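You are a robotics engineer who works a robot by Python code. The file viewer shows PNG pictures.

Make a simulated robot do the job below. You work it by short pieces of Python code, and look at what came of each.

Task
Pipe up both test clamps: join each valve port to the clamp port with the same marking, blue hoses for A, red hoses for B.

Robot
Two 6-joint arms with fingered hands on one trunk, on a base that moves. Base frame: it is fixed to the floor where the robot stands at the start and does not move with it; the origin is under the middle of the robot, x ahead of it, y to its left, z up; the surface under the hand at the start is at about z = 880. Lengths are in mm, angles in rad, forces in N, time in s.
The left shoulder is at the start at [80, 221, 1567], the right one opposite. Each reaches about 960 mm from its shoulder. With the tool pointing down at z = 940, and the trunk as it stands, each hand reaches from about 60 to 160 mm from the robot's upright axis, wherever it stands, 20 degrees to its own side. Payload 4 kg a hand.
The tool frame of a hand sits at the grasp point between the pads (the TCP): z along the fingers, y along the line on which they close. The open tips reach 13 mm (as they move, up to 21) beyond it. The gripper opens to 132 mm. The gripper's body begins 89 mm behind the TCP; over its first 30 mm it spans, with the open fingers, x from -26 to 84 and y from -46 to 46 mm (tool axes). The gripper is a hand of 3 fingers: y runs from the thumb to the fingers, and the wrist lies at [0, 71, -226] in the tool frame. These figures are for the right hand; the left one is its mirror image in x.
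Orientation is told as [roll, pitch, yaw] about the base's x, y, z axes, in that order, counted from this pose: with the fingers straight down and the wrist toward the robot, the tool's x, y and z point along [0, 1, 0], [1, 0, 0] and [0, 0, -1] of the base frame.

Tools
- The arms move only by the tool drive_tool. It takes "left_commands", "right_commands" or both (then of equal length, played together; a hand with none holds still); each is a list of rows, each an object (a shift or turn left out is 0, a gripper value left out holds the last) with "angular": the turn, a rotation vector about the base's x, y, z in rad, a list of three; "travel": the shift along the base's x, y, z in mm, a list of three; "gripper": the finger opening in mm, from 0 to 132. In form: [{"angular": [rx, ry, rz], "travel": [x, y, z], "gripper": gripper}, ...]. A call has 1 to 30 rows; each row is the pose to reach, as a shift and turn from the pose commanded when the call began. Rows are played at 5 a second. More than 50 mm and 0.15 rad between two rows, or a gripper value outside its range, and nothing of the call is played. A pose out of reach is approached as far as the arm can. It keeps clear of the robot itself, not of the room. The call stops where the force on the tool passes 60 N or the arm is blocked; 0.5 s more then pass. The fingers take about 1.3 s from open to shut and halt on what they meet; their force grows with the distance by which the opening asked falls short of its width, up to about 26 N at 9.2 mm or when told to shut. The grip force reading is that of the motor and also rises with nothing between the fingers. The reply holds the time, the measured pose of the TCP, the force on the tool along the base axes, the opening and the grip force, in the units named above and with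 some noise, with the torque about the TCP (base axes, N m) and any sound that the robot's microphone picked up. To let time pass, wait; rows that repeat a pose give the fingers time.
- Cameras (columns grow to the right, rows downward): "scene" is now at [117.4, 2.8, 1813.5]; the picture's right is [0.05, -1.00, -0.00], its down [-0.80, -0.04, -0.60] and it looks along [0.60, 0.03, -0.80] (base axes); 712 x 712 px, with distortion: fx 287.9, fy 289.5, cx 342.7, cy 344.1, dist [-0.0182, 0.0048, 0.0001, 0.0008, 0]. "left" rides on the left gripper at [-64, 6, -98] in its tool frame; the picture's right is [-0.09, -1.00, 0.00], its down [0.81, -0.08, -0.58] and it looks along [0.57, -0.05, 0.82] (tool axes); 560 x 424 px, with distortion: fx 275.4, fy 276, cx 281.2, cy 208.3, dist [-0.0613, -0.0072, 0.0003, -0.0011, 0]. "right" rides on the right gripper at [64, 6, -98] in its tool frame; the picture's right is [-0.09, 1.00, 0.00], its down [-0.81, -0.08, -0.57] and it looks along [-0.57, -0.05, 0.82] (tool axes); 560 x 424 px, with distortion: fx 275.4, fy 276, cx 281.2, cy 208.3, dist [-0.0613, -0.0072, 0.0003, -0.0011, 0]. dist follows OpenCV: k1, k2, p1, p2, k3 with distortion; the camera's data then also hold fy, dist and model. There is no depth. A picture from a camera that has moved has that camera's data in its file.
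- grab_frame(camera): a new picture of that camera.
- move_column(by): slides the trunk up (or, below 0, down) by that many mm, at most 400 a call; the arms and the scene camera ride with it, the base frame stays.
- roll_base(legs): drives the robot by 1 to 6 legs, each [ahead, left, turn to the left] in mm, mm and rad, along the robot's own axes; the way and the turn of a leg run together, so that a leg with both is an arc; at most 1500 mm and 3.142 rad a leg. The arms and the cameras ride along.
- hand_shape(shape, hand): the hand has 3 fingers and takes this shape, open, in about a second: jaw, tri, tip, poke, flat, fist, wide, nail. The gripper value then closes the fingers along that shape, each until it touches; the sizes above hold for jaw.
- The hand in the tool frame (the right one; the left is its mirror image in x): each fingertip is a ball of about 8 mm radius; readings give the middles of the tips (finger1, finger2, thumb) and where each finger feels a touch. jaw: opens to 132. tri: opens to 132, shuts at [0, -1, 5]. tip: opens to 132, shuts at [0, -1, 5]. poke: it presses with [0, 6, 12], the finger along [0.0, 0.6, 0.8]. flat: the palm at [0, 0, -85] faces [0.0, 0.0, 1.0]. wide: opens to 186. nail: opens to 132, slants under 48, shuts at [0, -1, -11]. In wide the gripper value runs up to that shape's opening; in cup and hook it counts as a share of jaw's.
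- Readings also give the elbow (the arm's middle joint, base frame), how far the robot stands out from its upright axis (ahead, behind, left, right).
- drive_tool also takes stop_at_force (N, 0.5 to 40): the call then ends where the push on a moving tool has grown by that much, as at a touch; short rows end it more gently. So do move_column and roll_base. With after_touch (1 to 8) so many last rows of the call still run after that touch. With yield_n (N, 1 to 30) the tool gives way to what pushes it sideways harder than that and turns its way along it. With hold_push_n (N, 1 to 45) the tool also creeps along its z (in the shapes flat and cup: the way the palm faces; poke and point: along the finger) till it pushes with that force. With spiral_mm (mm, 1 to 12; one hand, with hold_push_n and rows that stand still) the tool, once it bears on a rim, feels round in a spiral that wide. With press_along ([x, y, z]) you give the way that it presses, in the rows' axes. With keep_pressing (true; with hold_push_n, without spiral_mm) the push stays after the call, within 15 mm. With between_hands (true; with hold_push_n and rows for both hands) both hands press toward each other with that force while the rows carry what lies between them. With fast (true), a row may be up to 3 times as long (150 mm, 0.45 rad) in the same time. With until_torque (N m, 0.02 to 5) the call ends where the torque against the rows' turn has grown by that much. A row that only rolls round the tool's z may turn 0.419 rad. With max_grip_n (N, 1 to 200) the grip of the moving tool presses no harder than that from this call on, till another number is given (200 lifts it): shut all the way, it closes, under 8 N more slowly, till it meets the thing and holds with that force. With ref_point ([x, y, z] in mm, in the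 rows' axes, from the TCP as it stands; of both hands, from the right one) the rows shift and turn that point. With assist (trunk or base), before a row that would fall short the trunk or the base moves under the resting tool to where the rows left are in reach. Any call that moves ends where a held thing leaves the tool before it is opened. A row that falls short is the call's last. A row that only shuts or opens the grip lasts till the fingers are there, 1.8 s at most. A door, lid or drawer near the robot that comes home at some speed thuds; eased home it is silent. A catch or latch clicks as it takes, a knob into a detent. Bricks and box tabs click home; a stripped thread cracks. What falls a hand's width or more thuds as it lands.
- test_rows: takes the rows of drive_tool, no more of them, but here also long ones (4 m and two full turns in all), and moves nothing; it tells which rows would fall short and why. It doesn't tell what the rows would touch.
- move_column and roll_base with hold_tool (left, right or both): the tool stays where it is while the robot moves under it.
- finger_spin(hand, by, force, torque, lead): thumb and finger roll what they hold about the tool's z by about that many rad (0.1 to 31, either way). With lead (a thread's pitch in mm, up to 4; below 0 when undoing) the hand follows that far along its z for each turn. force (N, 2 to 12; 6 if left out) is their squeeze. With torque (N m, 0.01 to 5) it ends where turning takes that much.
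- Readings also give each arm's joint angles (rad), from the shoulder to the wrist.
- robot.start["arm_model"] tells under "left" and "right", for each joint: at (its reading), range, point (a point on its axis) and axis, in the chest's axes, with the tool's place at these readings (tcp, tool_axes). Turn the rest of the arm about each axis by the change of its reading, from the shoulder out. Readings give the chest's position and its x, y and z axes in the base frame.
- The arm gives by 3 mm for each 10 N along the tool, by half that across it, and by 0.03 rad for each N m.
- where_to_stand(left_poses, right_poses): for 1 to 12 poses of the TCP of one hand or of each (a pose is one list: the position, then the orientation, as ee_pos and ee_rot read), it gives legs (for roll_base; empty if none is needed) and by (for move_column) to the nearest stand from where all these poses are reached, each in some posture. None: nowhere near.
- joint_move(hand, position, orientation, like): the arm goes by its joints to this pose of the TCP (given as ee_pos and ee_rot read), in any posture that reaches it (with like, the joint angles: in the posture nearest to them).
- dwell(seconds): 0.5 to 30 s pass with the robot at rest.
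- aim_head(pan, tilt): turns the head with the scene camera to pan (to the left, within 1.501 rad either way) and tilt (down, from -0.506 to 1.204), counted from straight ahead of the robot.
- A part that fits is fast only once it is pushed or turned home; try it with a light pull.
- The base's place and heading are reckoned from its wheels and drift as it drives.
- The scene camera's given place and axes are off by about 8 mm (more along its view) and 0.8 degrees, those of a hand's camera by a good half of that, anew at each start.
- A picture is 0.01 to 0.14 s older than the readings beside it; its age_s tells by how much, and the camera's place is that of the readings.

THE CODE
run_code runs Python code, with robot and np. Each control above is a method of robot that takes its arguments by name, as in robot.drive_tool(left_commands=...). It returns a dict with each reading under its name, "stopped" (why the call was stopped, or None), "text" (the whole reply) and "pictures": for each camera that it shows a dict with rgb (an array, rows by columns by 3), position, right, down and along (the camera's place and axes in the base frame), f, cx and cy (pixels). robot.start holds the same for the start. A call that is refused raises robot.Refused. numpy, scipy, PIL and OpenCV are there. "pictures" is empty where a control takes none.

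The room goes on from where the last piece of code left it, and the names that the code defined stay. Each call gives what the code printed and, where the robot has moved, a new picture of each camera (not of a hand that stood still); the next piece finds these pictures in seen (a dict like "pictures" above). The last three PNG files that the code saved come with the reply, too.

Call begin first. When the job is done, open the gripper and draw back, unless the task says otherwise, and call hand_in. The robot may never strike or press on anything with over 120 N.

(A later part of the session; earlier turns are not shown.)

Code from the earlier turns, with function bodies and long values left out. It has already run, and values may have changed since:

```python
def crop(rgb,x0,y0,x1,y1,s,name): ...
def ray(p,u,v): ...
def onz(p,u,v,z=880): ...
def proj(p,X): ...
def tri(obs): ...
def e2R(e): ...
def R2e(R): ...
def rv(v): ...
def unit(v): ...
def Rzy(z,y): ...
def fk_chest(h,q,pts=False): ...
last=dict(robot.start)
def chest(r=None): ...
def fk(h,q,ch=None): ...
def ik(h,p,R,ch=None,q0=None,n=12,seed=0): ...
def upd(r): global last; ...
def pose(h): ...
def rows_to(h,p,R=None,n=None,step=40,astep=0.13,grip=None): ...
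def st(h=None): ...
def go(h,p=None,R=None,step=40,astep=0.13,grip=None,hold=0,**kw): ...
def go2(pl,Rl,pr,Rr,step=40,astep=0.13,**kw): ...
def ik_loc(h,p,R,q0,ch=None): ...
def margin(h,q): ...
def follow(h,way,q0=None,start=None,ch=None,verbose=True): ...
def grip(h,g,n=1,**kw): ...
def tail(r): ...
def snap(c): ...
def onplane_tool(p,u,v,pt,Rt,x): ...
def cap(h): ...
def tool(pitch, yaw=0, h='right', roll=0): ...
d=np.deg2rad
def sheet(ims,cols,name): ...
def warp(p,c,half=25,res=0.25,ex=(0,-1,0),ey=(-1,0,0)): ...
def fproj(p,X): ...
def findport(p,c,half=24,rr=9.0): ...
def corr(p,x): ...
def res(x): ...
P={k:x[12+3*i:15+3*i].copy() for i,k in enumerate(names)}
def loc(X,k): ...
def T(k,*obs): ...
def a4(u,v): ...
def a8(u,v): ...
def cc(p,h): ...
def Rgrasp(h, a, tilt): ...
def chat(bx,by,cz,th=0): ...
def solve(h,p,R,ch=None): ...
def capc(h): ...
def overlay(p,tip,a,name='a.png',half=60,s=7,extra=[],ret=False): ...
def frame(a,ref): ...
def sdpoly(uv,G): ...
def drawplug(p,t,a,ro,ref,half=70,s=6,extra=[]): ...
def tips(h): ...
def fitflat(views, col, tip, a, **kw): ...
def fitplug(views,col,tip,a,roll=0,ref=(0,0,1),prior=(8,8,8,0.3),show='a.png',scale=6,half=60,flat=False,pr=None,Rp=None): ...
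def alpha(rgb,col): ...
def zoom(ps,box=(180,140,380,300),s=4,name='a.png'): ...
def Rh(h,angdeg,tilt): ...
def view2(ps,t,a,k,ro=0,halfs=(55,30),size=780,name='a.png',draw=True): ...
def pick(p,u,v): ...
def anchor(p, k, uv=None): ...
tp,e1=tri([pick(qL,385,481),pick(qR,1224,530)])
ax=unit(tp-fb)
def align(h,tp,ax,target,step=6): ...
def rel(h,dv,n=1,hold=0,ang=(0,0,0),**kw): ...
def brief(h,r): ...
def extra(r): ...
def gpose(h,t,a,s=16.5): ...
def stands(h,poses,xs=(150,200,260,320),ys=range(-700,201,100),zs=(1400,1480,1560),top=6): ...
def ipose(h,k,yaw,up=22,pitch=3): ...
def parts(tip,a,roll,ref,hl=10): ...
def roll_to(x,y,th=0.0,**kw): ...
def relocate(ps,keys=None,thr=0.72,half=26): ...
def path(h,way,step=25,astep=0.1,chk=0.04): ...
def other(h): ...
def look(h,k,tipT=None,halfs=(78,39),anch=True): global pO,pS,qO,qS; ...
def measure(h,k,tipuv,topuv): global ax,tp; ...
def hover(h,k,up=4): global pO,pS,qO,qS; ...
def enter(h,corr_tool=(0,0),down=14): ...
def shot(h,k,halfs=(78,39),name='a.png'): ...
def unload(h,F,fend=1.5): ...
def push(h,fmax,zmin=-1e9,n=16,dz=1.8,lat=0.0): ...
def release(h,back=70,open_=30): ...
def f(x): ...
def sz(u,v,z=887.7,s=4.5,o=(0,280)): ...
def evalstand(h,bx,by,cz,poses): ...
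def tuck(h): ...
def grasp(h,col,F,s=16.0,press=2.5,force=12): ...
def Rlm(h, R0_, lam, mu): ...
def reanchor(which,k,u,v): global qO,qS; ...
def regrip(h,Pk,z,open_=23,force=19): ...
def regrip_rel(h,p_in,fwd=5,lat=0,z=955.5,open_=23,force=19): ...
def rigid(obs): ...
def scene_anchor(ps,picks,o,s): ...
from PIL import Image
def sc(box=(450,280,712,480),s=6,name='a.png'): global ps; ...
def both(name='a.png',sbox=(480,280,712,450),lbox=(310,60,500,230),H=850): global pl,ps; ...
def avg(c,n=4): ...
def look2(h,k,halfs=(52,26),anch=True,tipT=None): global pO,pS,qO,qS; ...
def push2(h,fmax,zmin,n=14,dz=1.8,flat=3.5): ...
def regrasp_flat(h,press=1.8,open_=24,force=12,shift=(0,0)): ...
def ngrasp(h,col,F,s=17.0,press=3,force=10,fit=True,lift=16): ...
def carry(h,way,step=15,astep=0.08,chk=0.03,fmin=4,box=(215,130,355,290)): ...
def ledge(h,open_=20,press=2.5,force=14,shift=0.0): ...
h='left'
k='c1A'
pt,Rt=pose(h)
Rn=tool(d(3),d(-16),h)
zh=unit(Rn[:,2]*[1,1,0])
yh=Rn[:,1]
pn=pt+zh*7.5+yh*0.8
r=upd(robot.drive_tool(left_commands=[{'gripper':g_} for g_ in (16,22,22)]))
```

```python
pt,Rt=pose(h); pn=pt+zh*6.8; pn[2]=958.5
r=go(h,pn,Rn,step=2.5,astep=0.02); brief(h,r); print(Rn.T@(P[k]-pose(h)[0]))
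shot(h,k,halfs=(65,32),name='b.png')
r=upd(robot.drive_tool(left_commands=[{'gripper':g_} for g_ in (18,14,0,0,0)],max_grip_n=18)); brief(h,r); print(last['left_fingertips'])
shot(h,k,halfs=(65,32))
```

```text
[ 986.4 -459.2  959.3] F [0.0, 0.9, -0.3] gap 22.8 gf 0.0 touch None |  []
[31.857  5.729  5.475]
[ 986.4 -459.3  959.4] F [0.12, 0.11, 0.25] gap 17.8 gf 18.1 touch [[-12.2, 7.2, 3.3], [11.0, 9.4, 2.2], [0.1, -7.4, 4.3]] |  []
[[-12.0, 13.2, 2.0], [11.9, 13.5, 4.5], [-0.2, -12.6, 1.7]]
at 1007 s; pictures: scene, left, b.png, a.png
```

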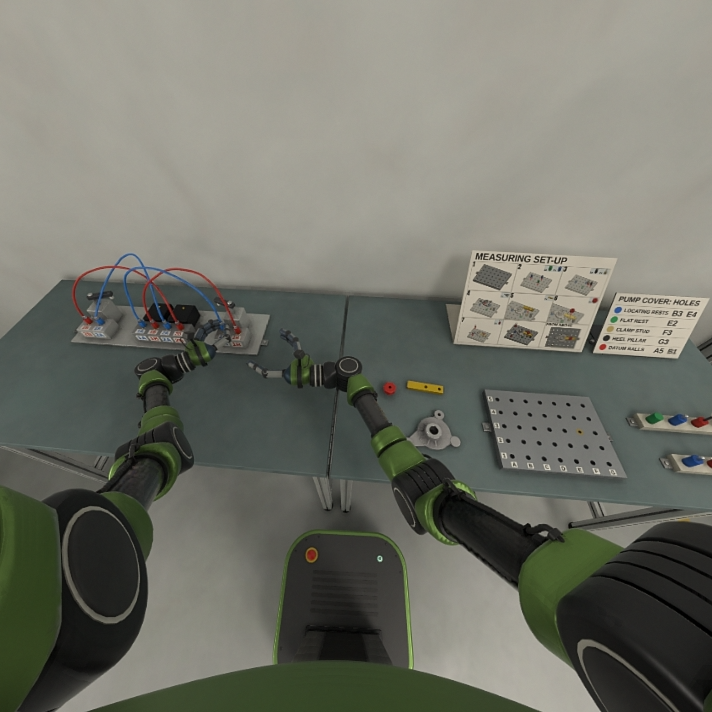

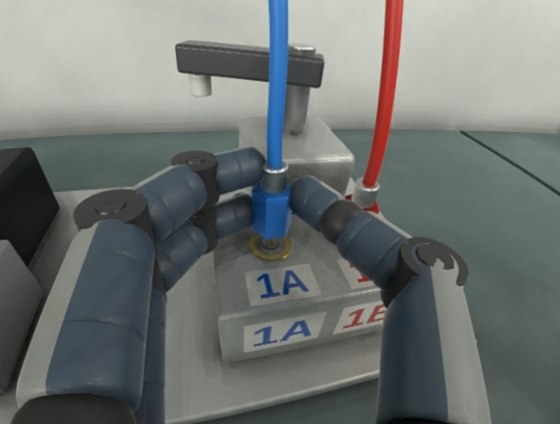

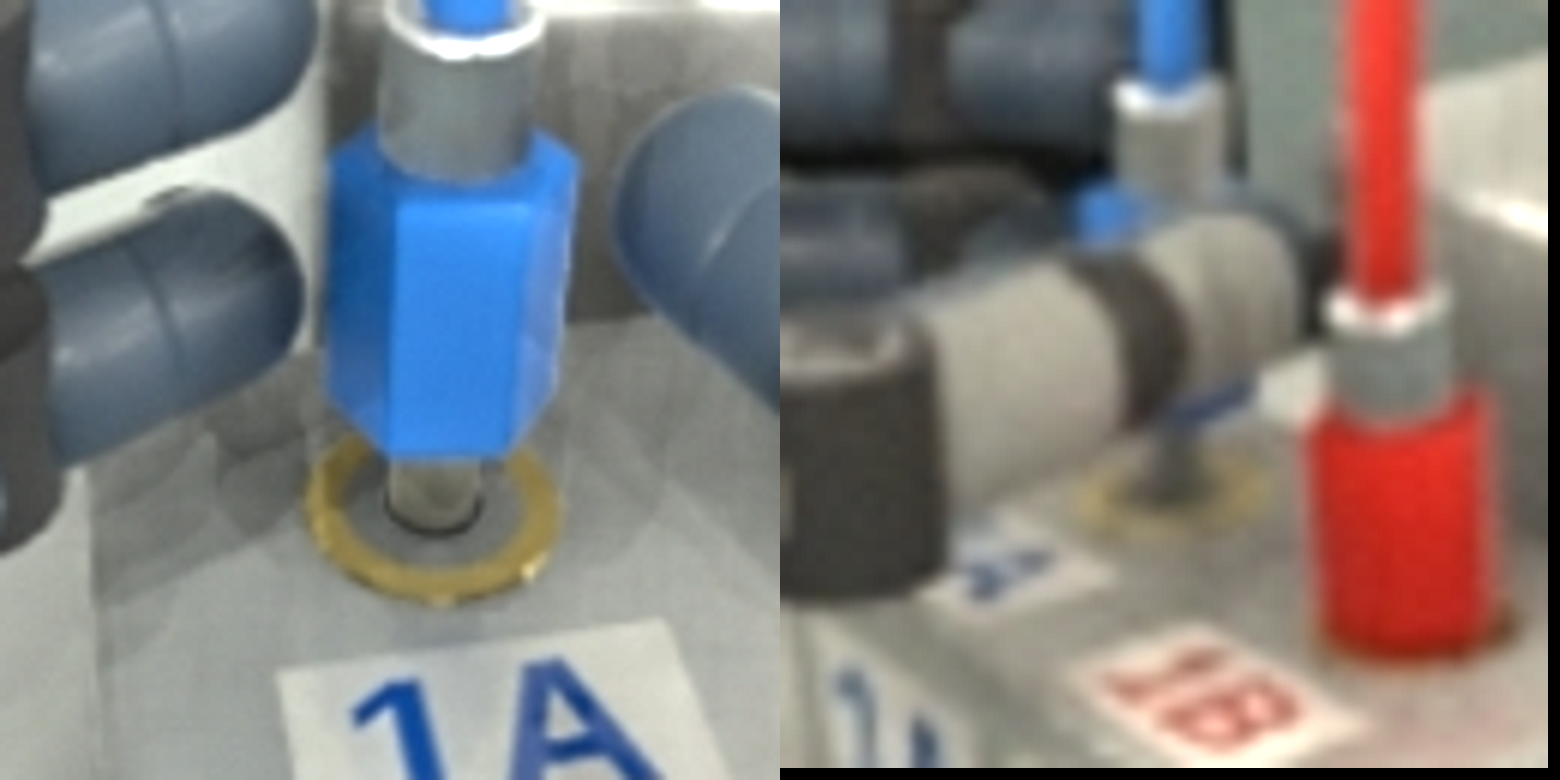

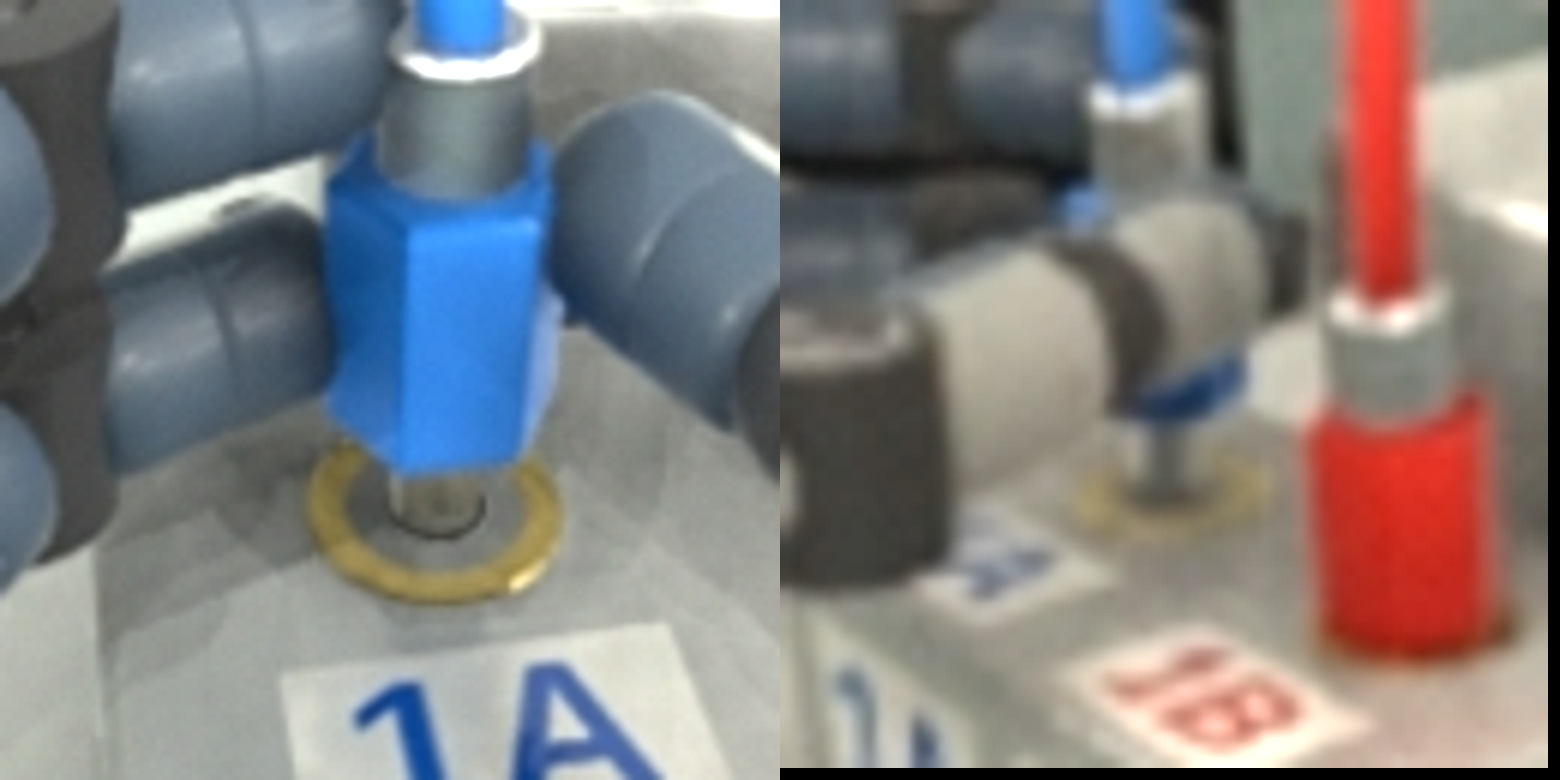

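```python
heard,F=push2(h,20,zmin=947.0,n=16); print(heard,F)
shot(h,k,halfs=(65,32))
```

```text
[ 986.  -459.3  959.1] F [0.94, -0.07, 1.96] gap 17.7 gf 18.4 touch [[-11.8, 6.5, 2.9], [10.5, 9.3, 2.3], [0.1, -8.0, 3.3]] |  []
[ 986.  -458.   957.5] F [0.64, -0.32, 3.66] gap 17.7 gf 17.7 touch [[-11.7, 7.5, 4.0], [11.3, 9.8, 2.1], [0.3, -8.8, 4.3]] |  []
[ 985.7 -459.7  954.6] F [0.16, -0.92, 2.91] gap 17.7 gf 17.7 touch [[-12.0, 7.1, 3.4], [10.8, 9.3, 1.7], [-0.2, -8.0, 4.1]] |  []
[ 985.2 -459.8  954.1] F [0.56, -0.56, 4.67] gap 17.7 gf 18.2 touch [[-11.4, 7.5, 2.8], [10.9, 9.0, 2.8], [-0.7, -7.8, 4.3]] |  []
[ 986.2 -457.5  954.4] F [0.39, -0.63, 7.57] gap 17.7 gf 17.8 touch [[-11.9, 7.4, 3.3], [11.3, 9.0, 1.6], [0.1, -8.2, 3.9]] |  []
[ 986.7 -457.4  954. ] F [-0.26, -0.71, 8.92] gap 17.7 gf 17.8 touch [[-12.1, 7.2, 3.5], [10.3, 8.7, 2.2], [0.2, -8.7, 3.7]] |  []
[ 985.7 -457.6  952.4] F [0.63, -0.93, 10.48] gap 16.7 gf 18.0 touch [[-11.7, 6.5, 2.8], [10.6, 8.1, 1.5], [0.0, -8.6, 3.6]] |  []
[ 985.1 -458.3  951.6] F [-0.14, -0.21, 12.04] gap 16.6 gf 18.4 touch [[-12.2, 6.1, 3.1], [10.8, 7.9, 2.5], [-0.2, -8.7, 3.3]] |  []
[ 986.6 -457.8  947.4] F [-0.73, -0.85, 10.86] gap 16.5 gf 18.3 touch [[-12.1, 6.1, 2.8], [12.2, 9.0, 2.2], [-0.1, -8.4, 4.0]] |  [('heard', 'snap')]
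snap [-0.73 -0.85 10.86]
at 1014 s; pictures: scene, left, a.png
```

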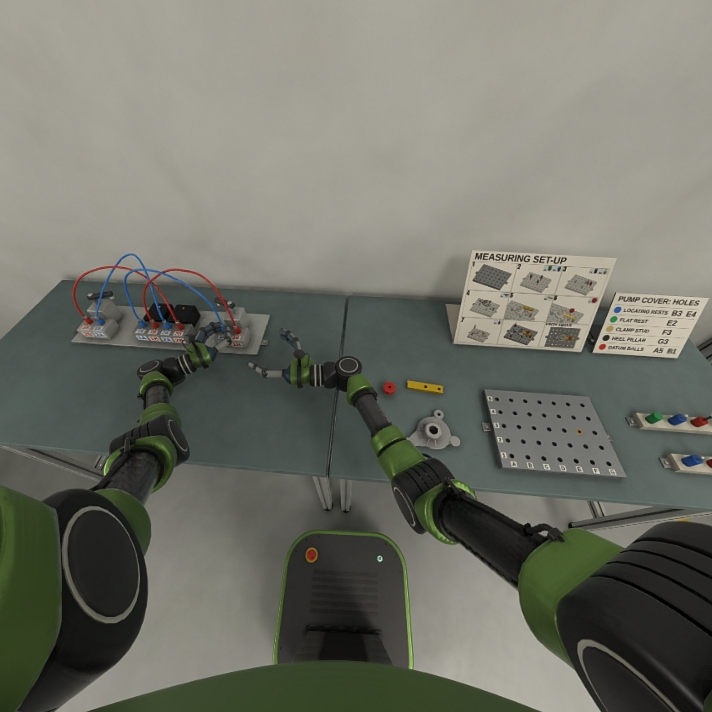

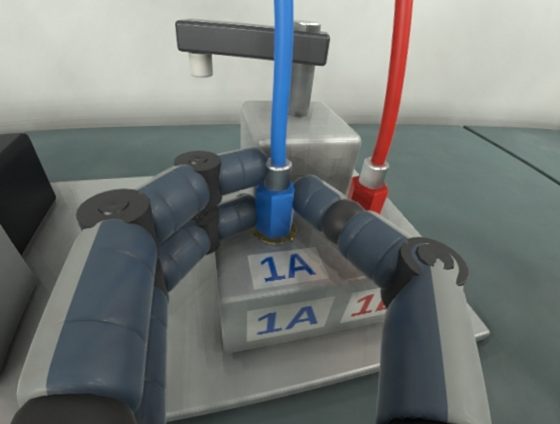

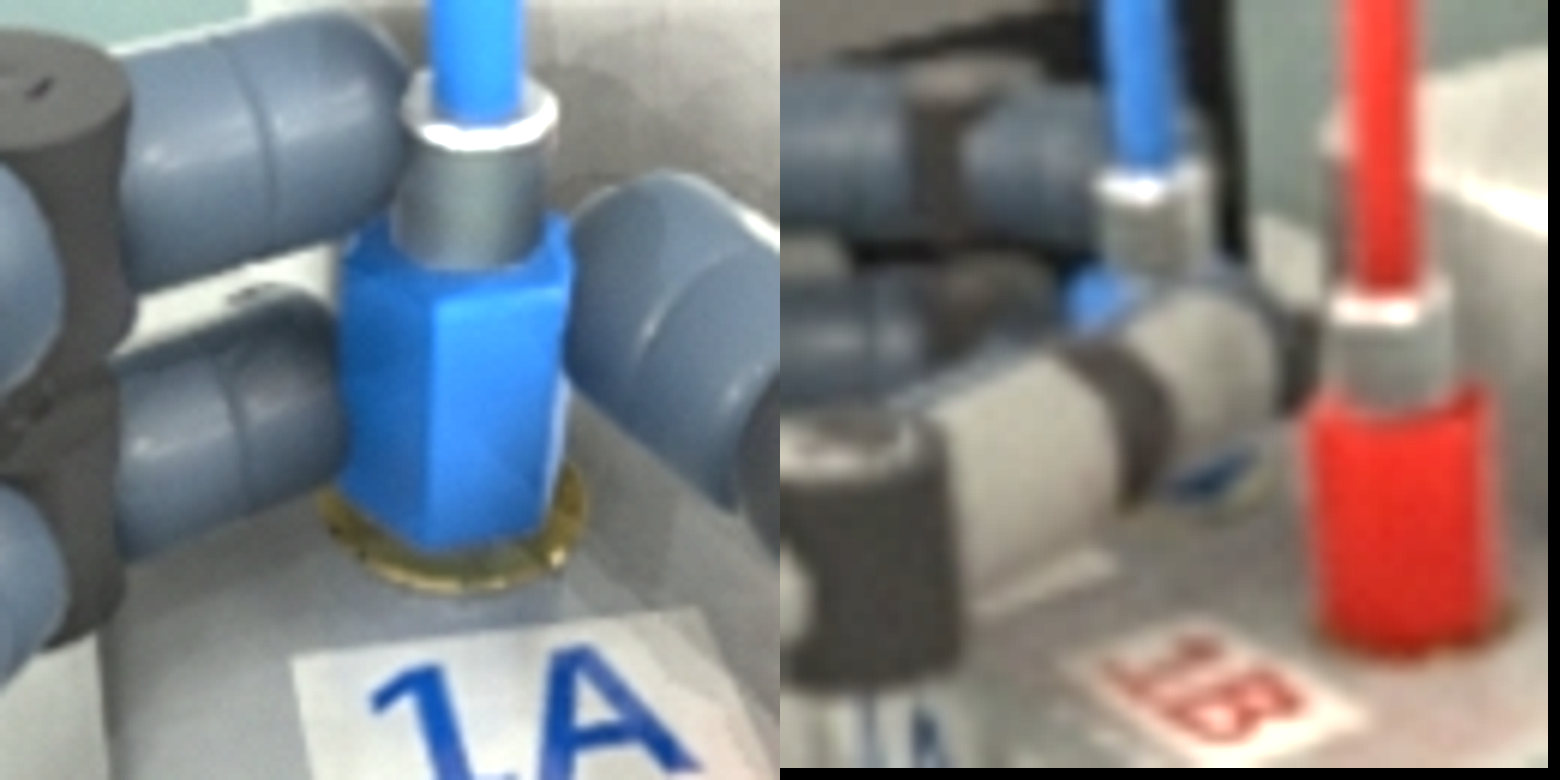

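```python
heard,F=push2(h,14.5,zmin=945.5,n=3); print(heard,F)
F=unload(h,F,3)
r=upd(robot.drive_tool(left_commands=[{'gripper':g_} for g_ in (21,25,25)])); brief(h,r)
r=rel(h,[0,0,4]); brief(h,r); r=rel(h,-zh*20,n=5,stop_at_force=3); brief(h,r)
assert not r['stopped']
r=rel(h,-zh*40,n=4); brief(h,r)
shot(h,k,halfs=(65,32))
```

```text
[ 986.3 -458.3  947.9] F [-1.16, -0.1, 13.3] gap 16.5 gf 18.2 touch [[-12.5, 5.5, 2.9], [13.9, 9.4, 2.1], [-0.1, -8.2, 4.0]] |  []
[ 986.2 -458.3  947.6] F [-1.34, -1.63, 16.5] gap 16.0 gf 18.1 touch [[-11.4, 6.1, 3.0], [14.6, 11.3, 1.8], [0.4, -7.9, 4.0]] |  []
False [-1.34 -1.63 16.5 ]
[ 986.  -458.5  947.8] F [-0.81, -0.52, 12.61] gap 15.9 gf 18.0 touch [[-12.1, 5.5, 3.2], [14.0, 11.0, 2.5], [-0.1, -7.6, 4.0]] |  []
[ 986.1 -458.5  948.1] F [-2.31, -0.87, 7.88] gap 15.6 gf 18.0 touch [[-12.5, 6.1, 2.6], [13.0, 9.3, 1.9], [0.2, -7.2, 3.8]] |  []
[ 985.6 -457.9  949.1] F [-0.22, 0.05, 0.67] gap 15.3 gf 18.0 touch [[-12.6, 5.7, 3.5], [13.3, 8.4, 3.1], [-0.1, -8.3, 3.9]] |  []
[ 985.7 -458.1  949.3] F [-0.21, 0.17, 0.02] gap 23.8 gf 0.1 touch [None, [18.7, 20.0, 1.9], None] |  []
[ 985.2 -458.7  952.6] F [-0.4, 0.7, 0.6] gap 23.8 gf 0.0 touch None |  []
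[ 966.5 -453.2  953.1] F [0.6, 1.1, 0.3] gap 25.0 gf 0.0 touch None |  []
[ 928.6 -441.7  953.8] F [0.1, 0.1, 0.0] gap 25.0 gf 0.0 touch None |  []
at 1024 s; pictures: scene, left, a.png
```

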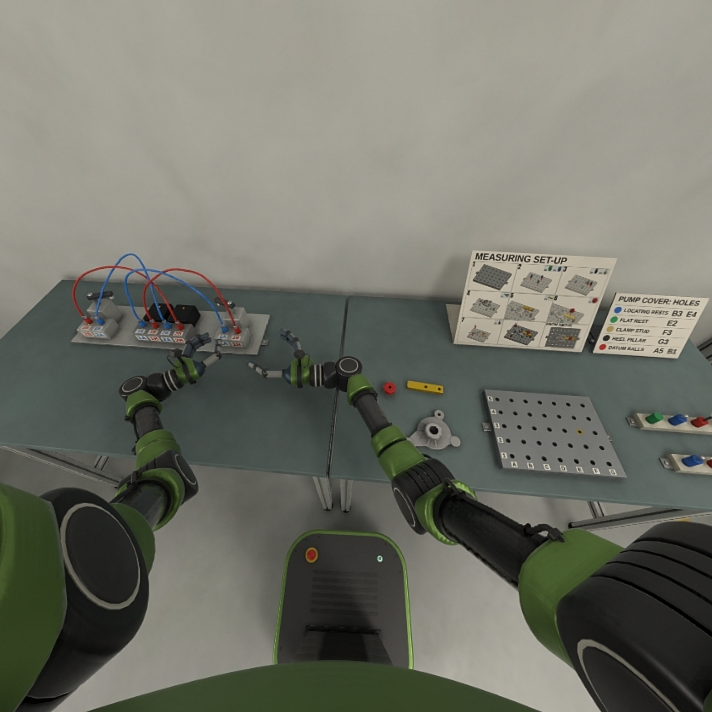

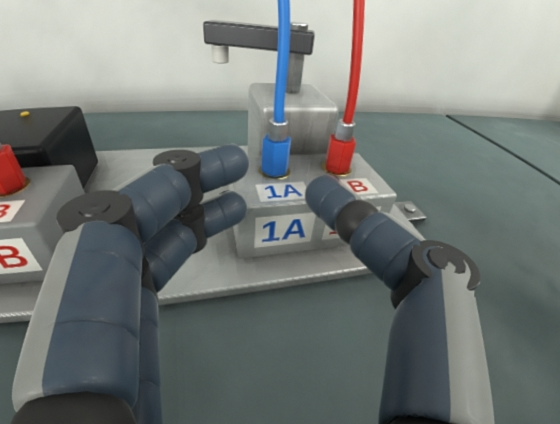

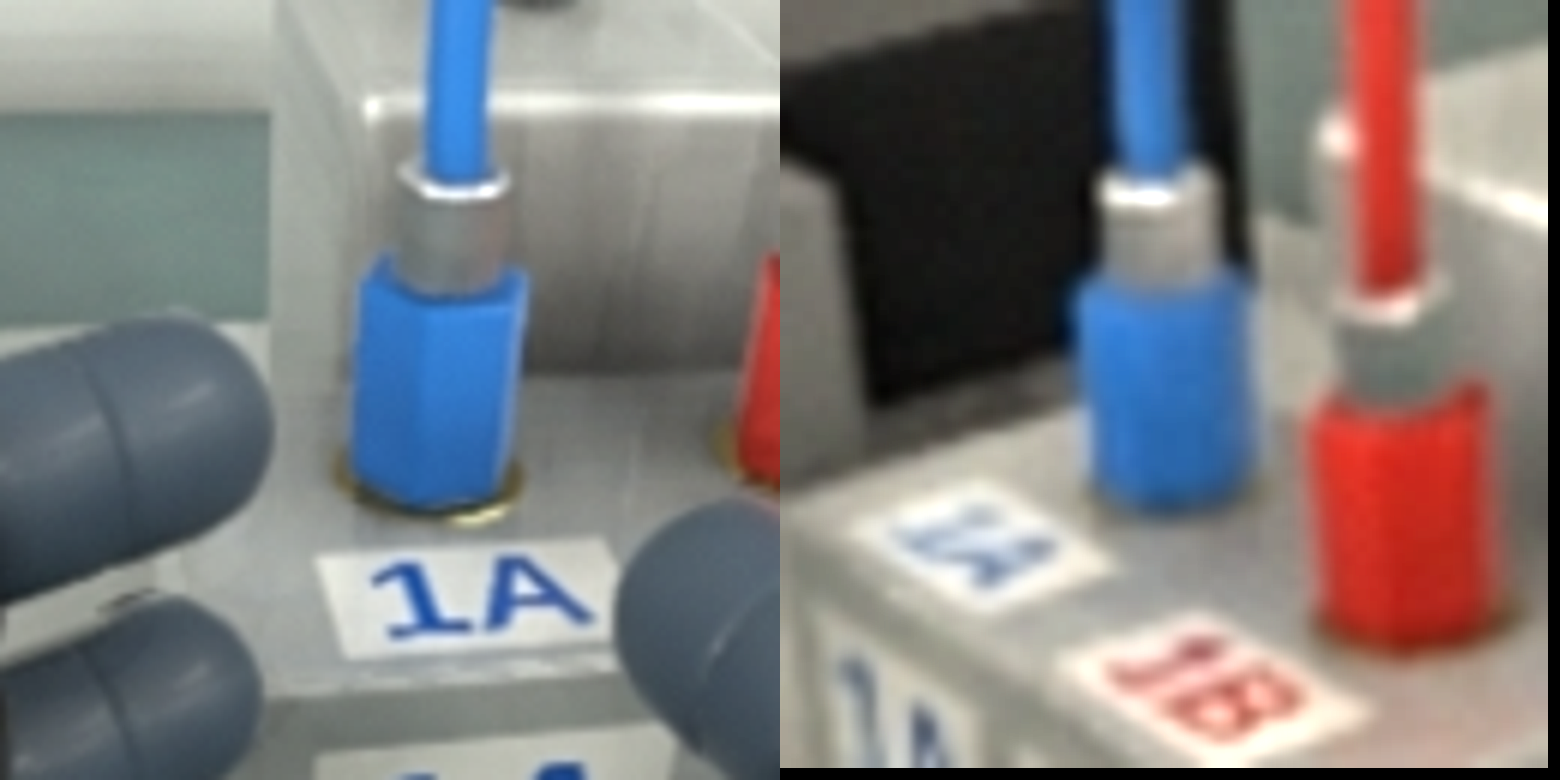

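```python
r=rel(h,[-60,10,25],n=4)
r=upd(robot.drive_tool(left_commands=[{'gripper':115}]*4))
r=path('right',[([840,-800,1070],tool(d(12),d(38),'right'))],step=30,astep=0.11)
r=path(h,[([865,-262,958],tool(d(0),d(8),h))],step=30,astep=0.1)
upd(robot.dwell(seconds=0.5)); pv=avg(h)
Image.fromarray(np.asarray(pv['rgb']).astype(np.uint8)).crop((130,30,430,230)).resize((1800,1200),Image.BICUBIC).save('a.png')
```

```text
right [ 840. -800. 1070.] q [-0.295  0.015  0.     1.926  1.218 -1.174  0.62 ] margin 0.64 err 0.0 maxstep 0.26
[ 839.2 -800.7 1072.3] F [0.1, 0.0, -0.8] gap 111.4 gf 0.0 touch None |  []
left [ 865. -262.  958.] q [ 0.988  0.471  0.     0.834  1.573 -1.555 -0.266] margin 0.25 err 0.0 maxstep 0.12
[ 864.  -263.1  957.8] F [0.4, -0.1, -0.1] gap 113.8 gf 0.1 touch None |  []
at 1031 s; pictures: scene, right, left, a.png
```

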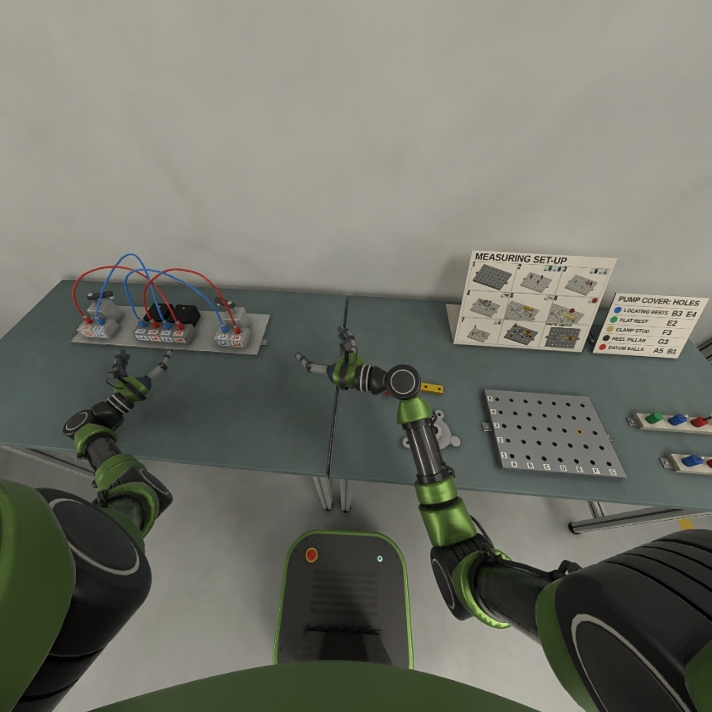

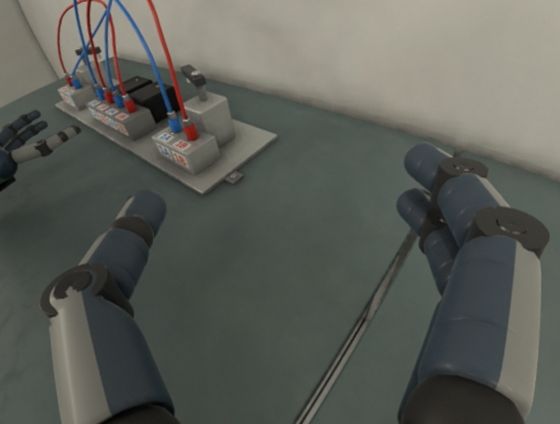

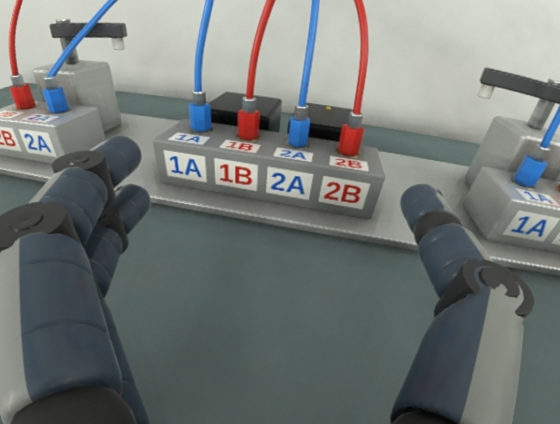

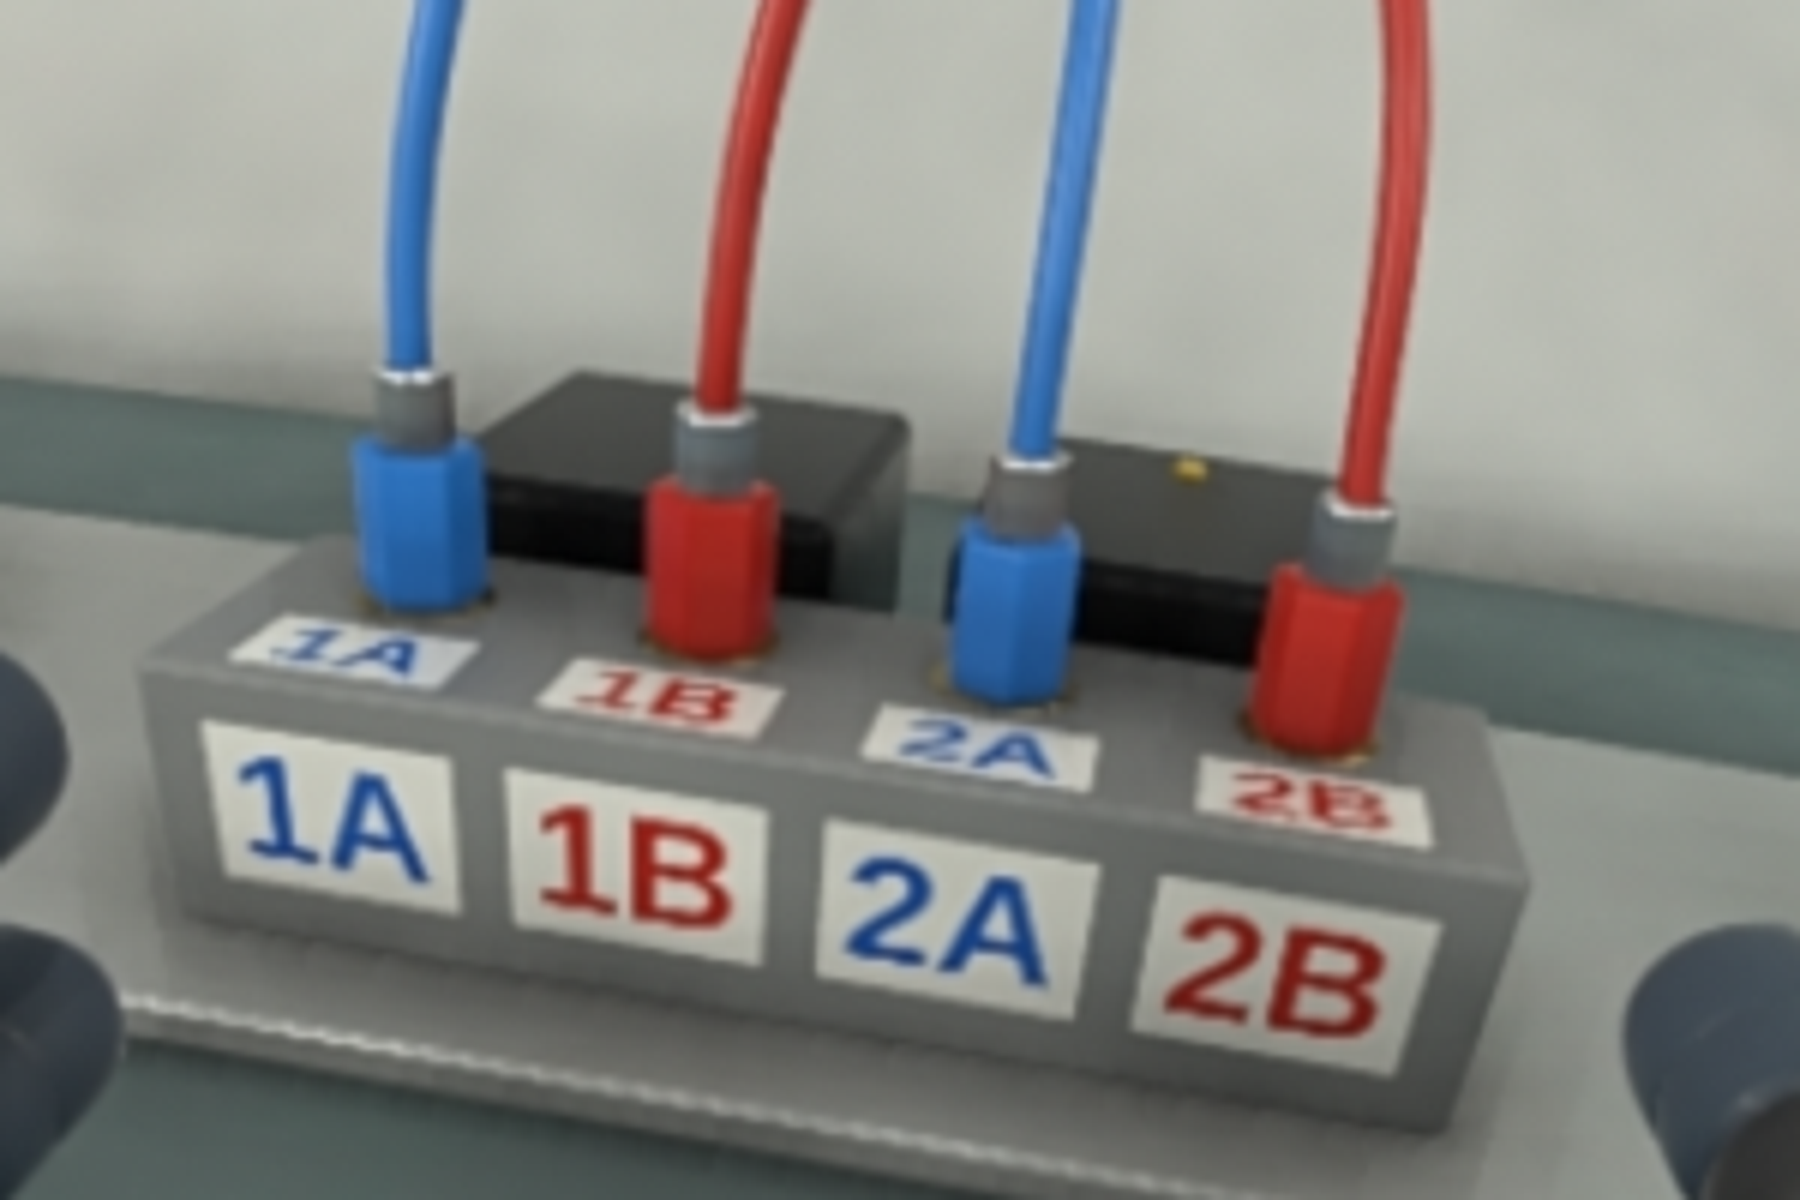

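```python
r=path(h,[([880,-105,965],tool(d(1),d(40),h))],step=30,astep=0.1)
upd(robot.dwell(seconds=0.5)); pv=avg(h)
Image.fromarray(np.asarray(pv['rgb']).astype(np.uint8)).crop((160,20,400,200)).resize((1600,1200),Image.BICUBIC).save('a.png')
```

```text
left [ 880. -105.  965.] q [ 0.969  0.649  0.     0.56   1.788 -1.014 -0.41 ] margin 0.53 err 0.0 maxstep 0.14
[ 878.7 -102.4  964.8] F [-0.6, -0.5, 0.1] gap 114.0 gf 0.0 touch None |  []
at 1034 s; pictures: scene, left, a.png
```

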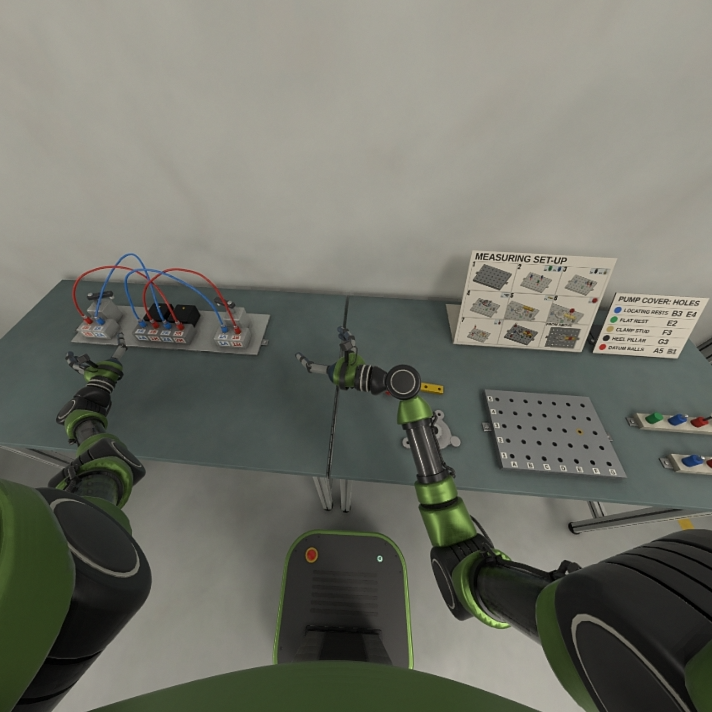

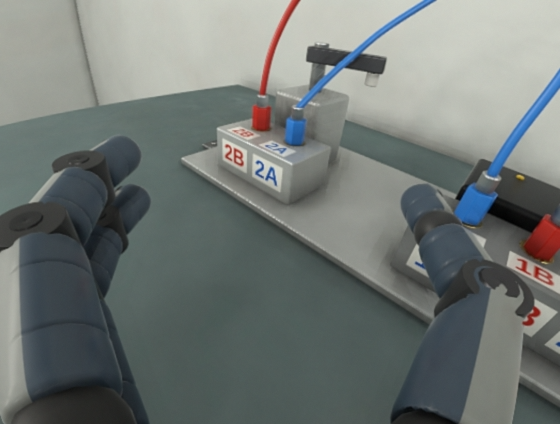

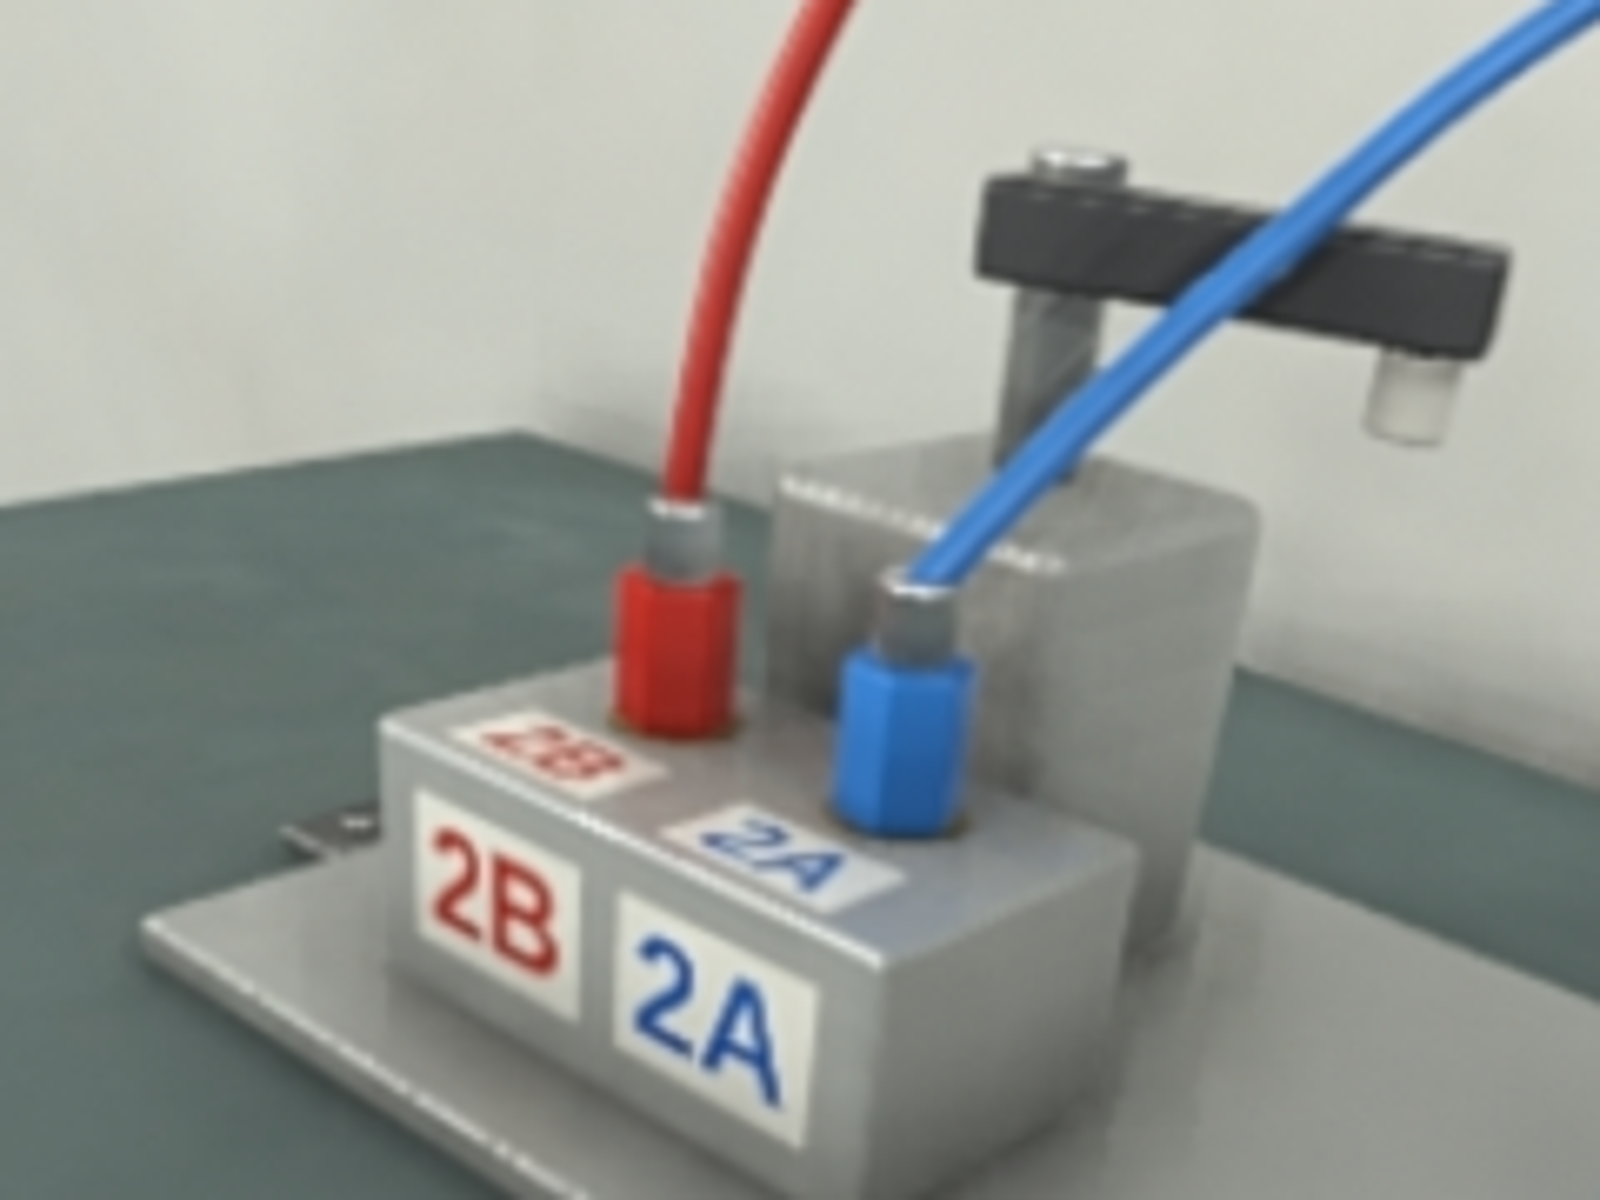

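```python
r=path(h,[([830,-200,1030],tool(d(10),d(30),h)),([815,-500,1075],tool(d(25),d(8),h))],step=35,astep=0.11)
r=tuck('left'); r=tuck('right')
r=roll_to(130,last['robot x, y, heading'][1],last['robot x, y, heading'][2])
r=upd(robot.dwell(seconds=10)); print(r.get('heard'), last['left_finger_gap'], last['right_finger_gap'])
ps=snap('scene'); crop(ps['rgb'],70,200,330,350,7,'a.png')
```

```text
left [ 830. -200. 1030.] q [ 1.008  0.284  0.     1.447  1.367 -1.23   0.332] margin 0.78 err 0.0 maxstep 0.40
left [ 815. -500. 1075.] q [ 0.664 -0.06   0.     2.177  1.137 -1.508  0.899] margin 0.39 err 0.0 maxstep 0.14
[ 816.3 -500.  1075.9] F [-0.2, 0.2, 0.5] gap 114.0 gf 0.1 touch None |  []
left [ 805.  -719.1 1070. ] q [ 0.142 -0.178  0.     2.331  0.955 -1.405  1.096] margin 0.24 err 0.0 maxstep 0.12
[ 809.  -710.7 1071.8] F [8.3, 31.6, 1.3] gap 76.3 gf 0.1 touch [None, None, [-2.1, -45.8, 8.4]] |  []
right [  805.  -1059.1  1070. ] q [ 0.194 -0.184  0.     2.334  0.979 -1.427  1.078] margin 0.23 err 0.0 maxstep 0.09
[  809.5 -1052.   1069.3] F [-0.5, 0.5, 0.1] gap 110.5 gf 0.1 touch None |  []
base [128.4, -882.0, 0.015]
None 115.8 110.5
at 1054 s; pictures: scene, right, left, a.png
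```

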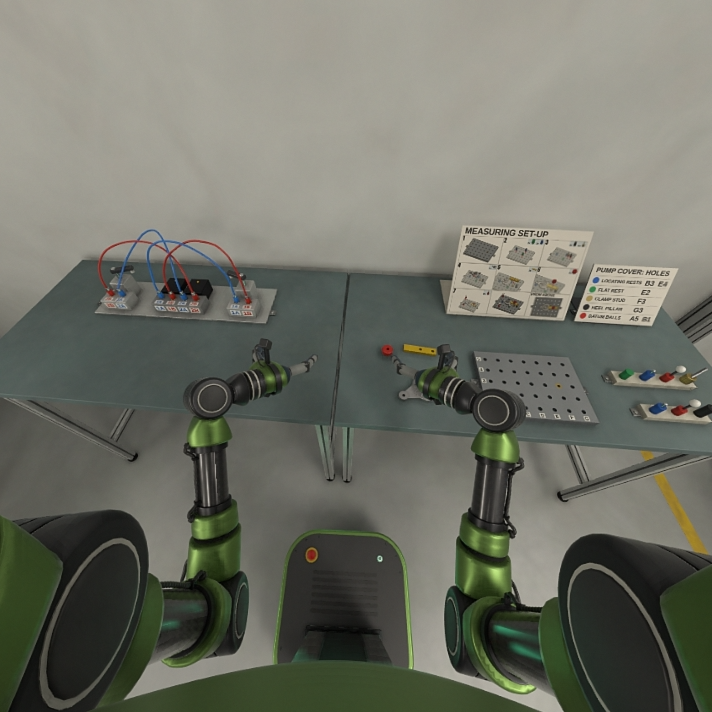

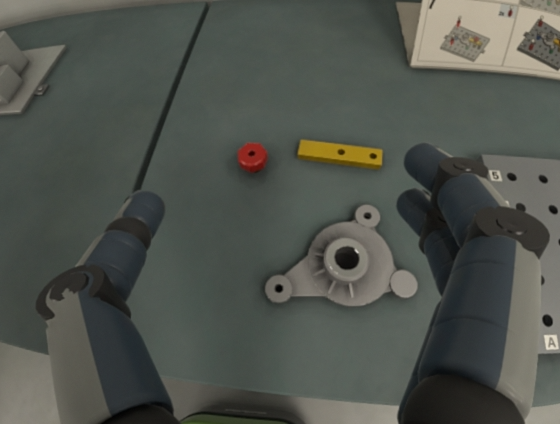

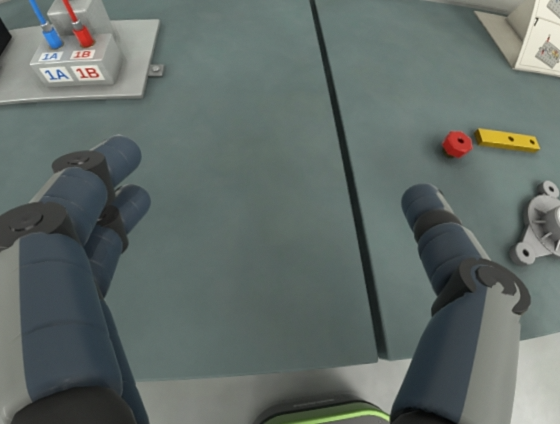

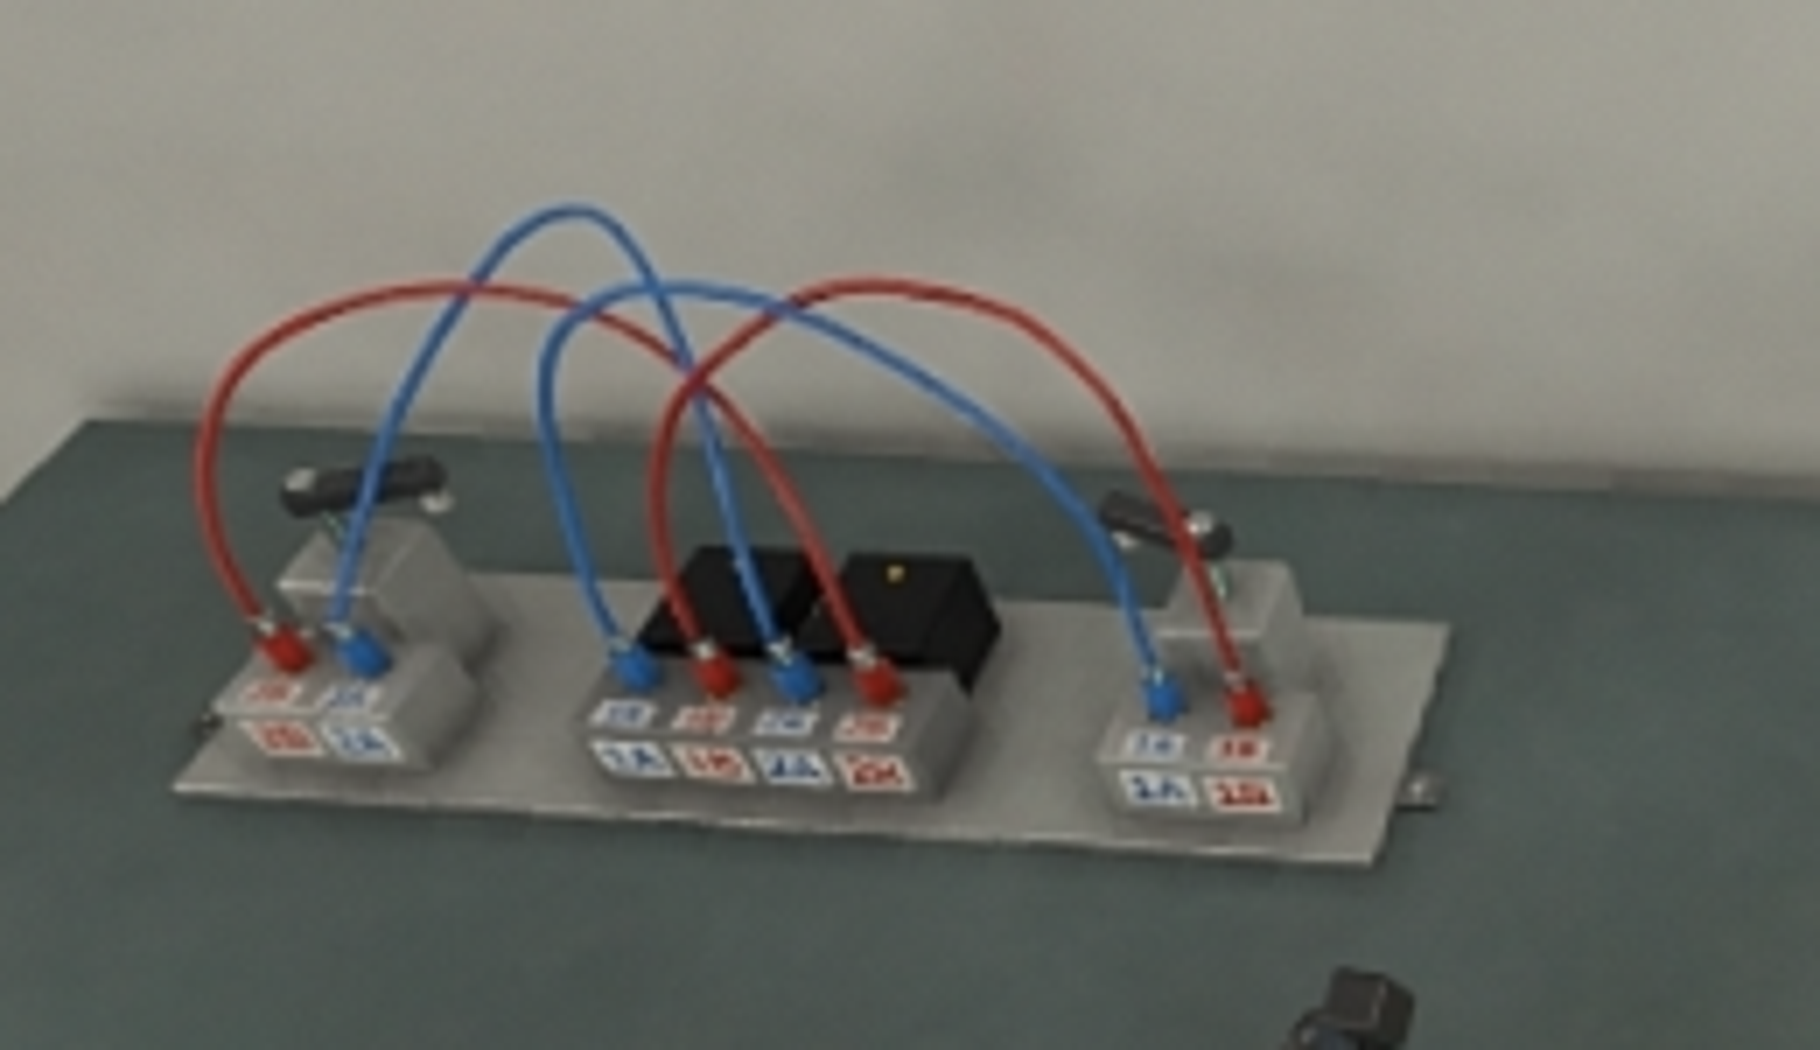

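Request:
hand_in()

```text
Handed in.
```

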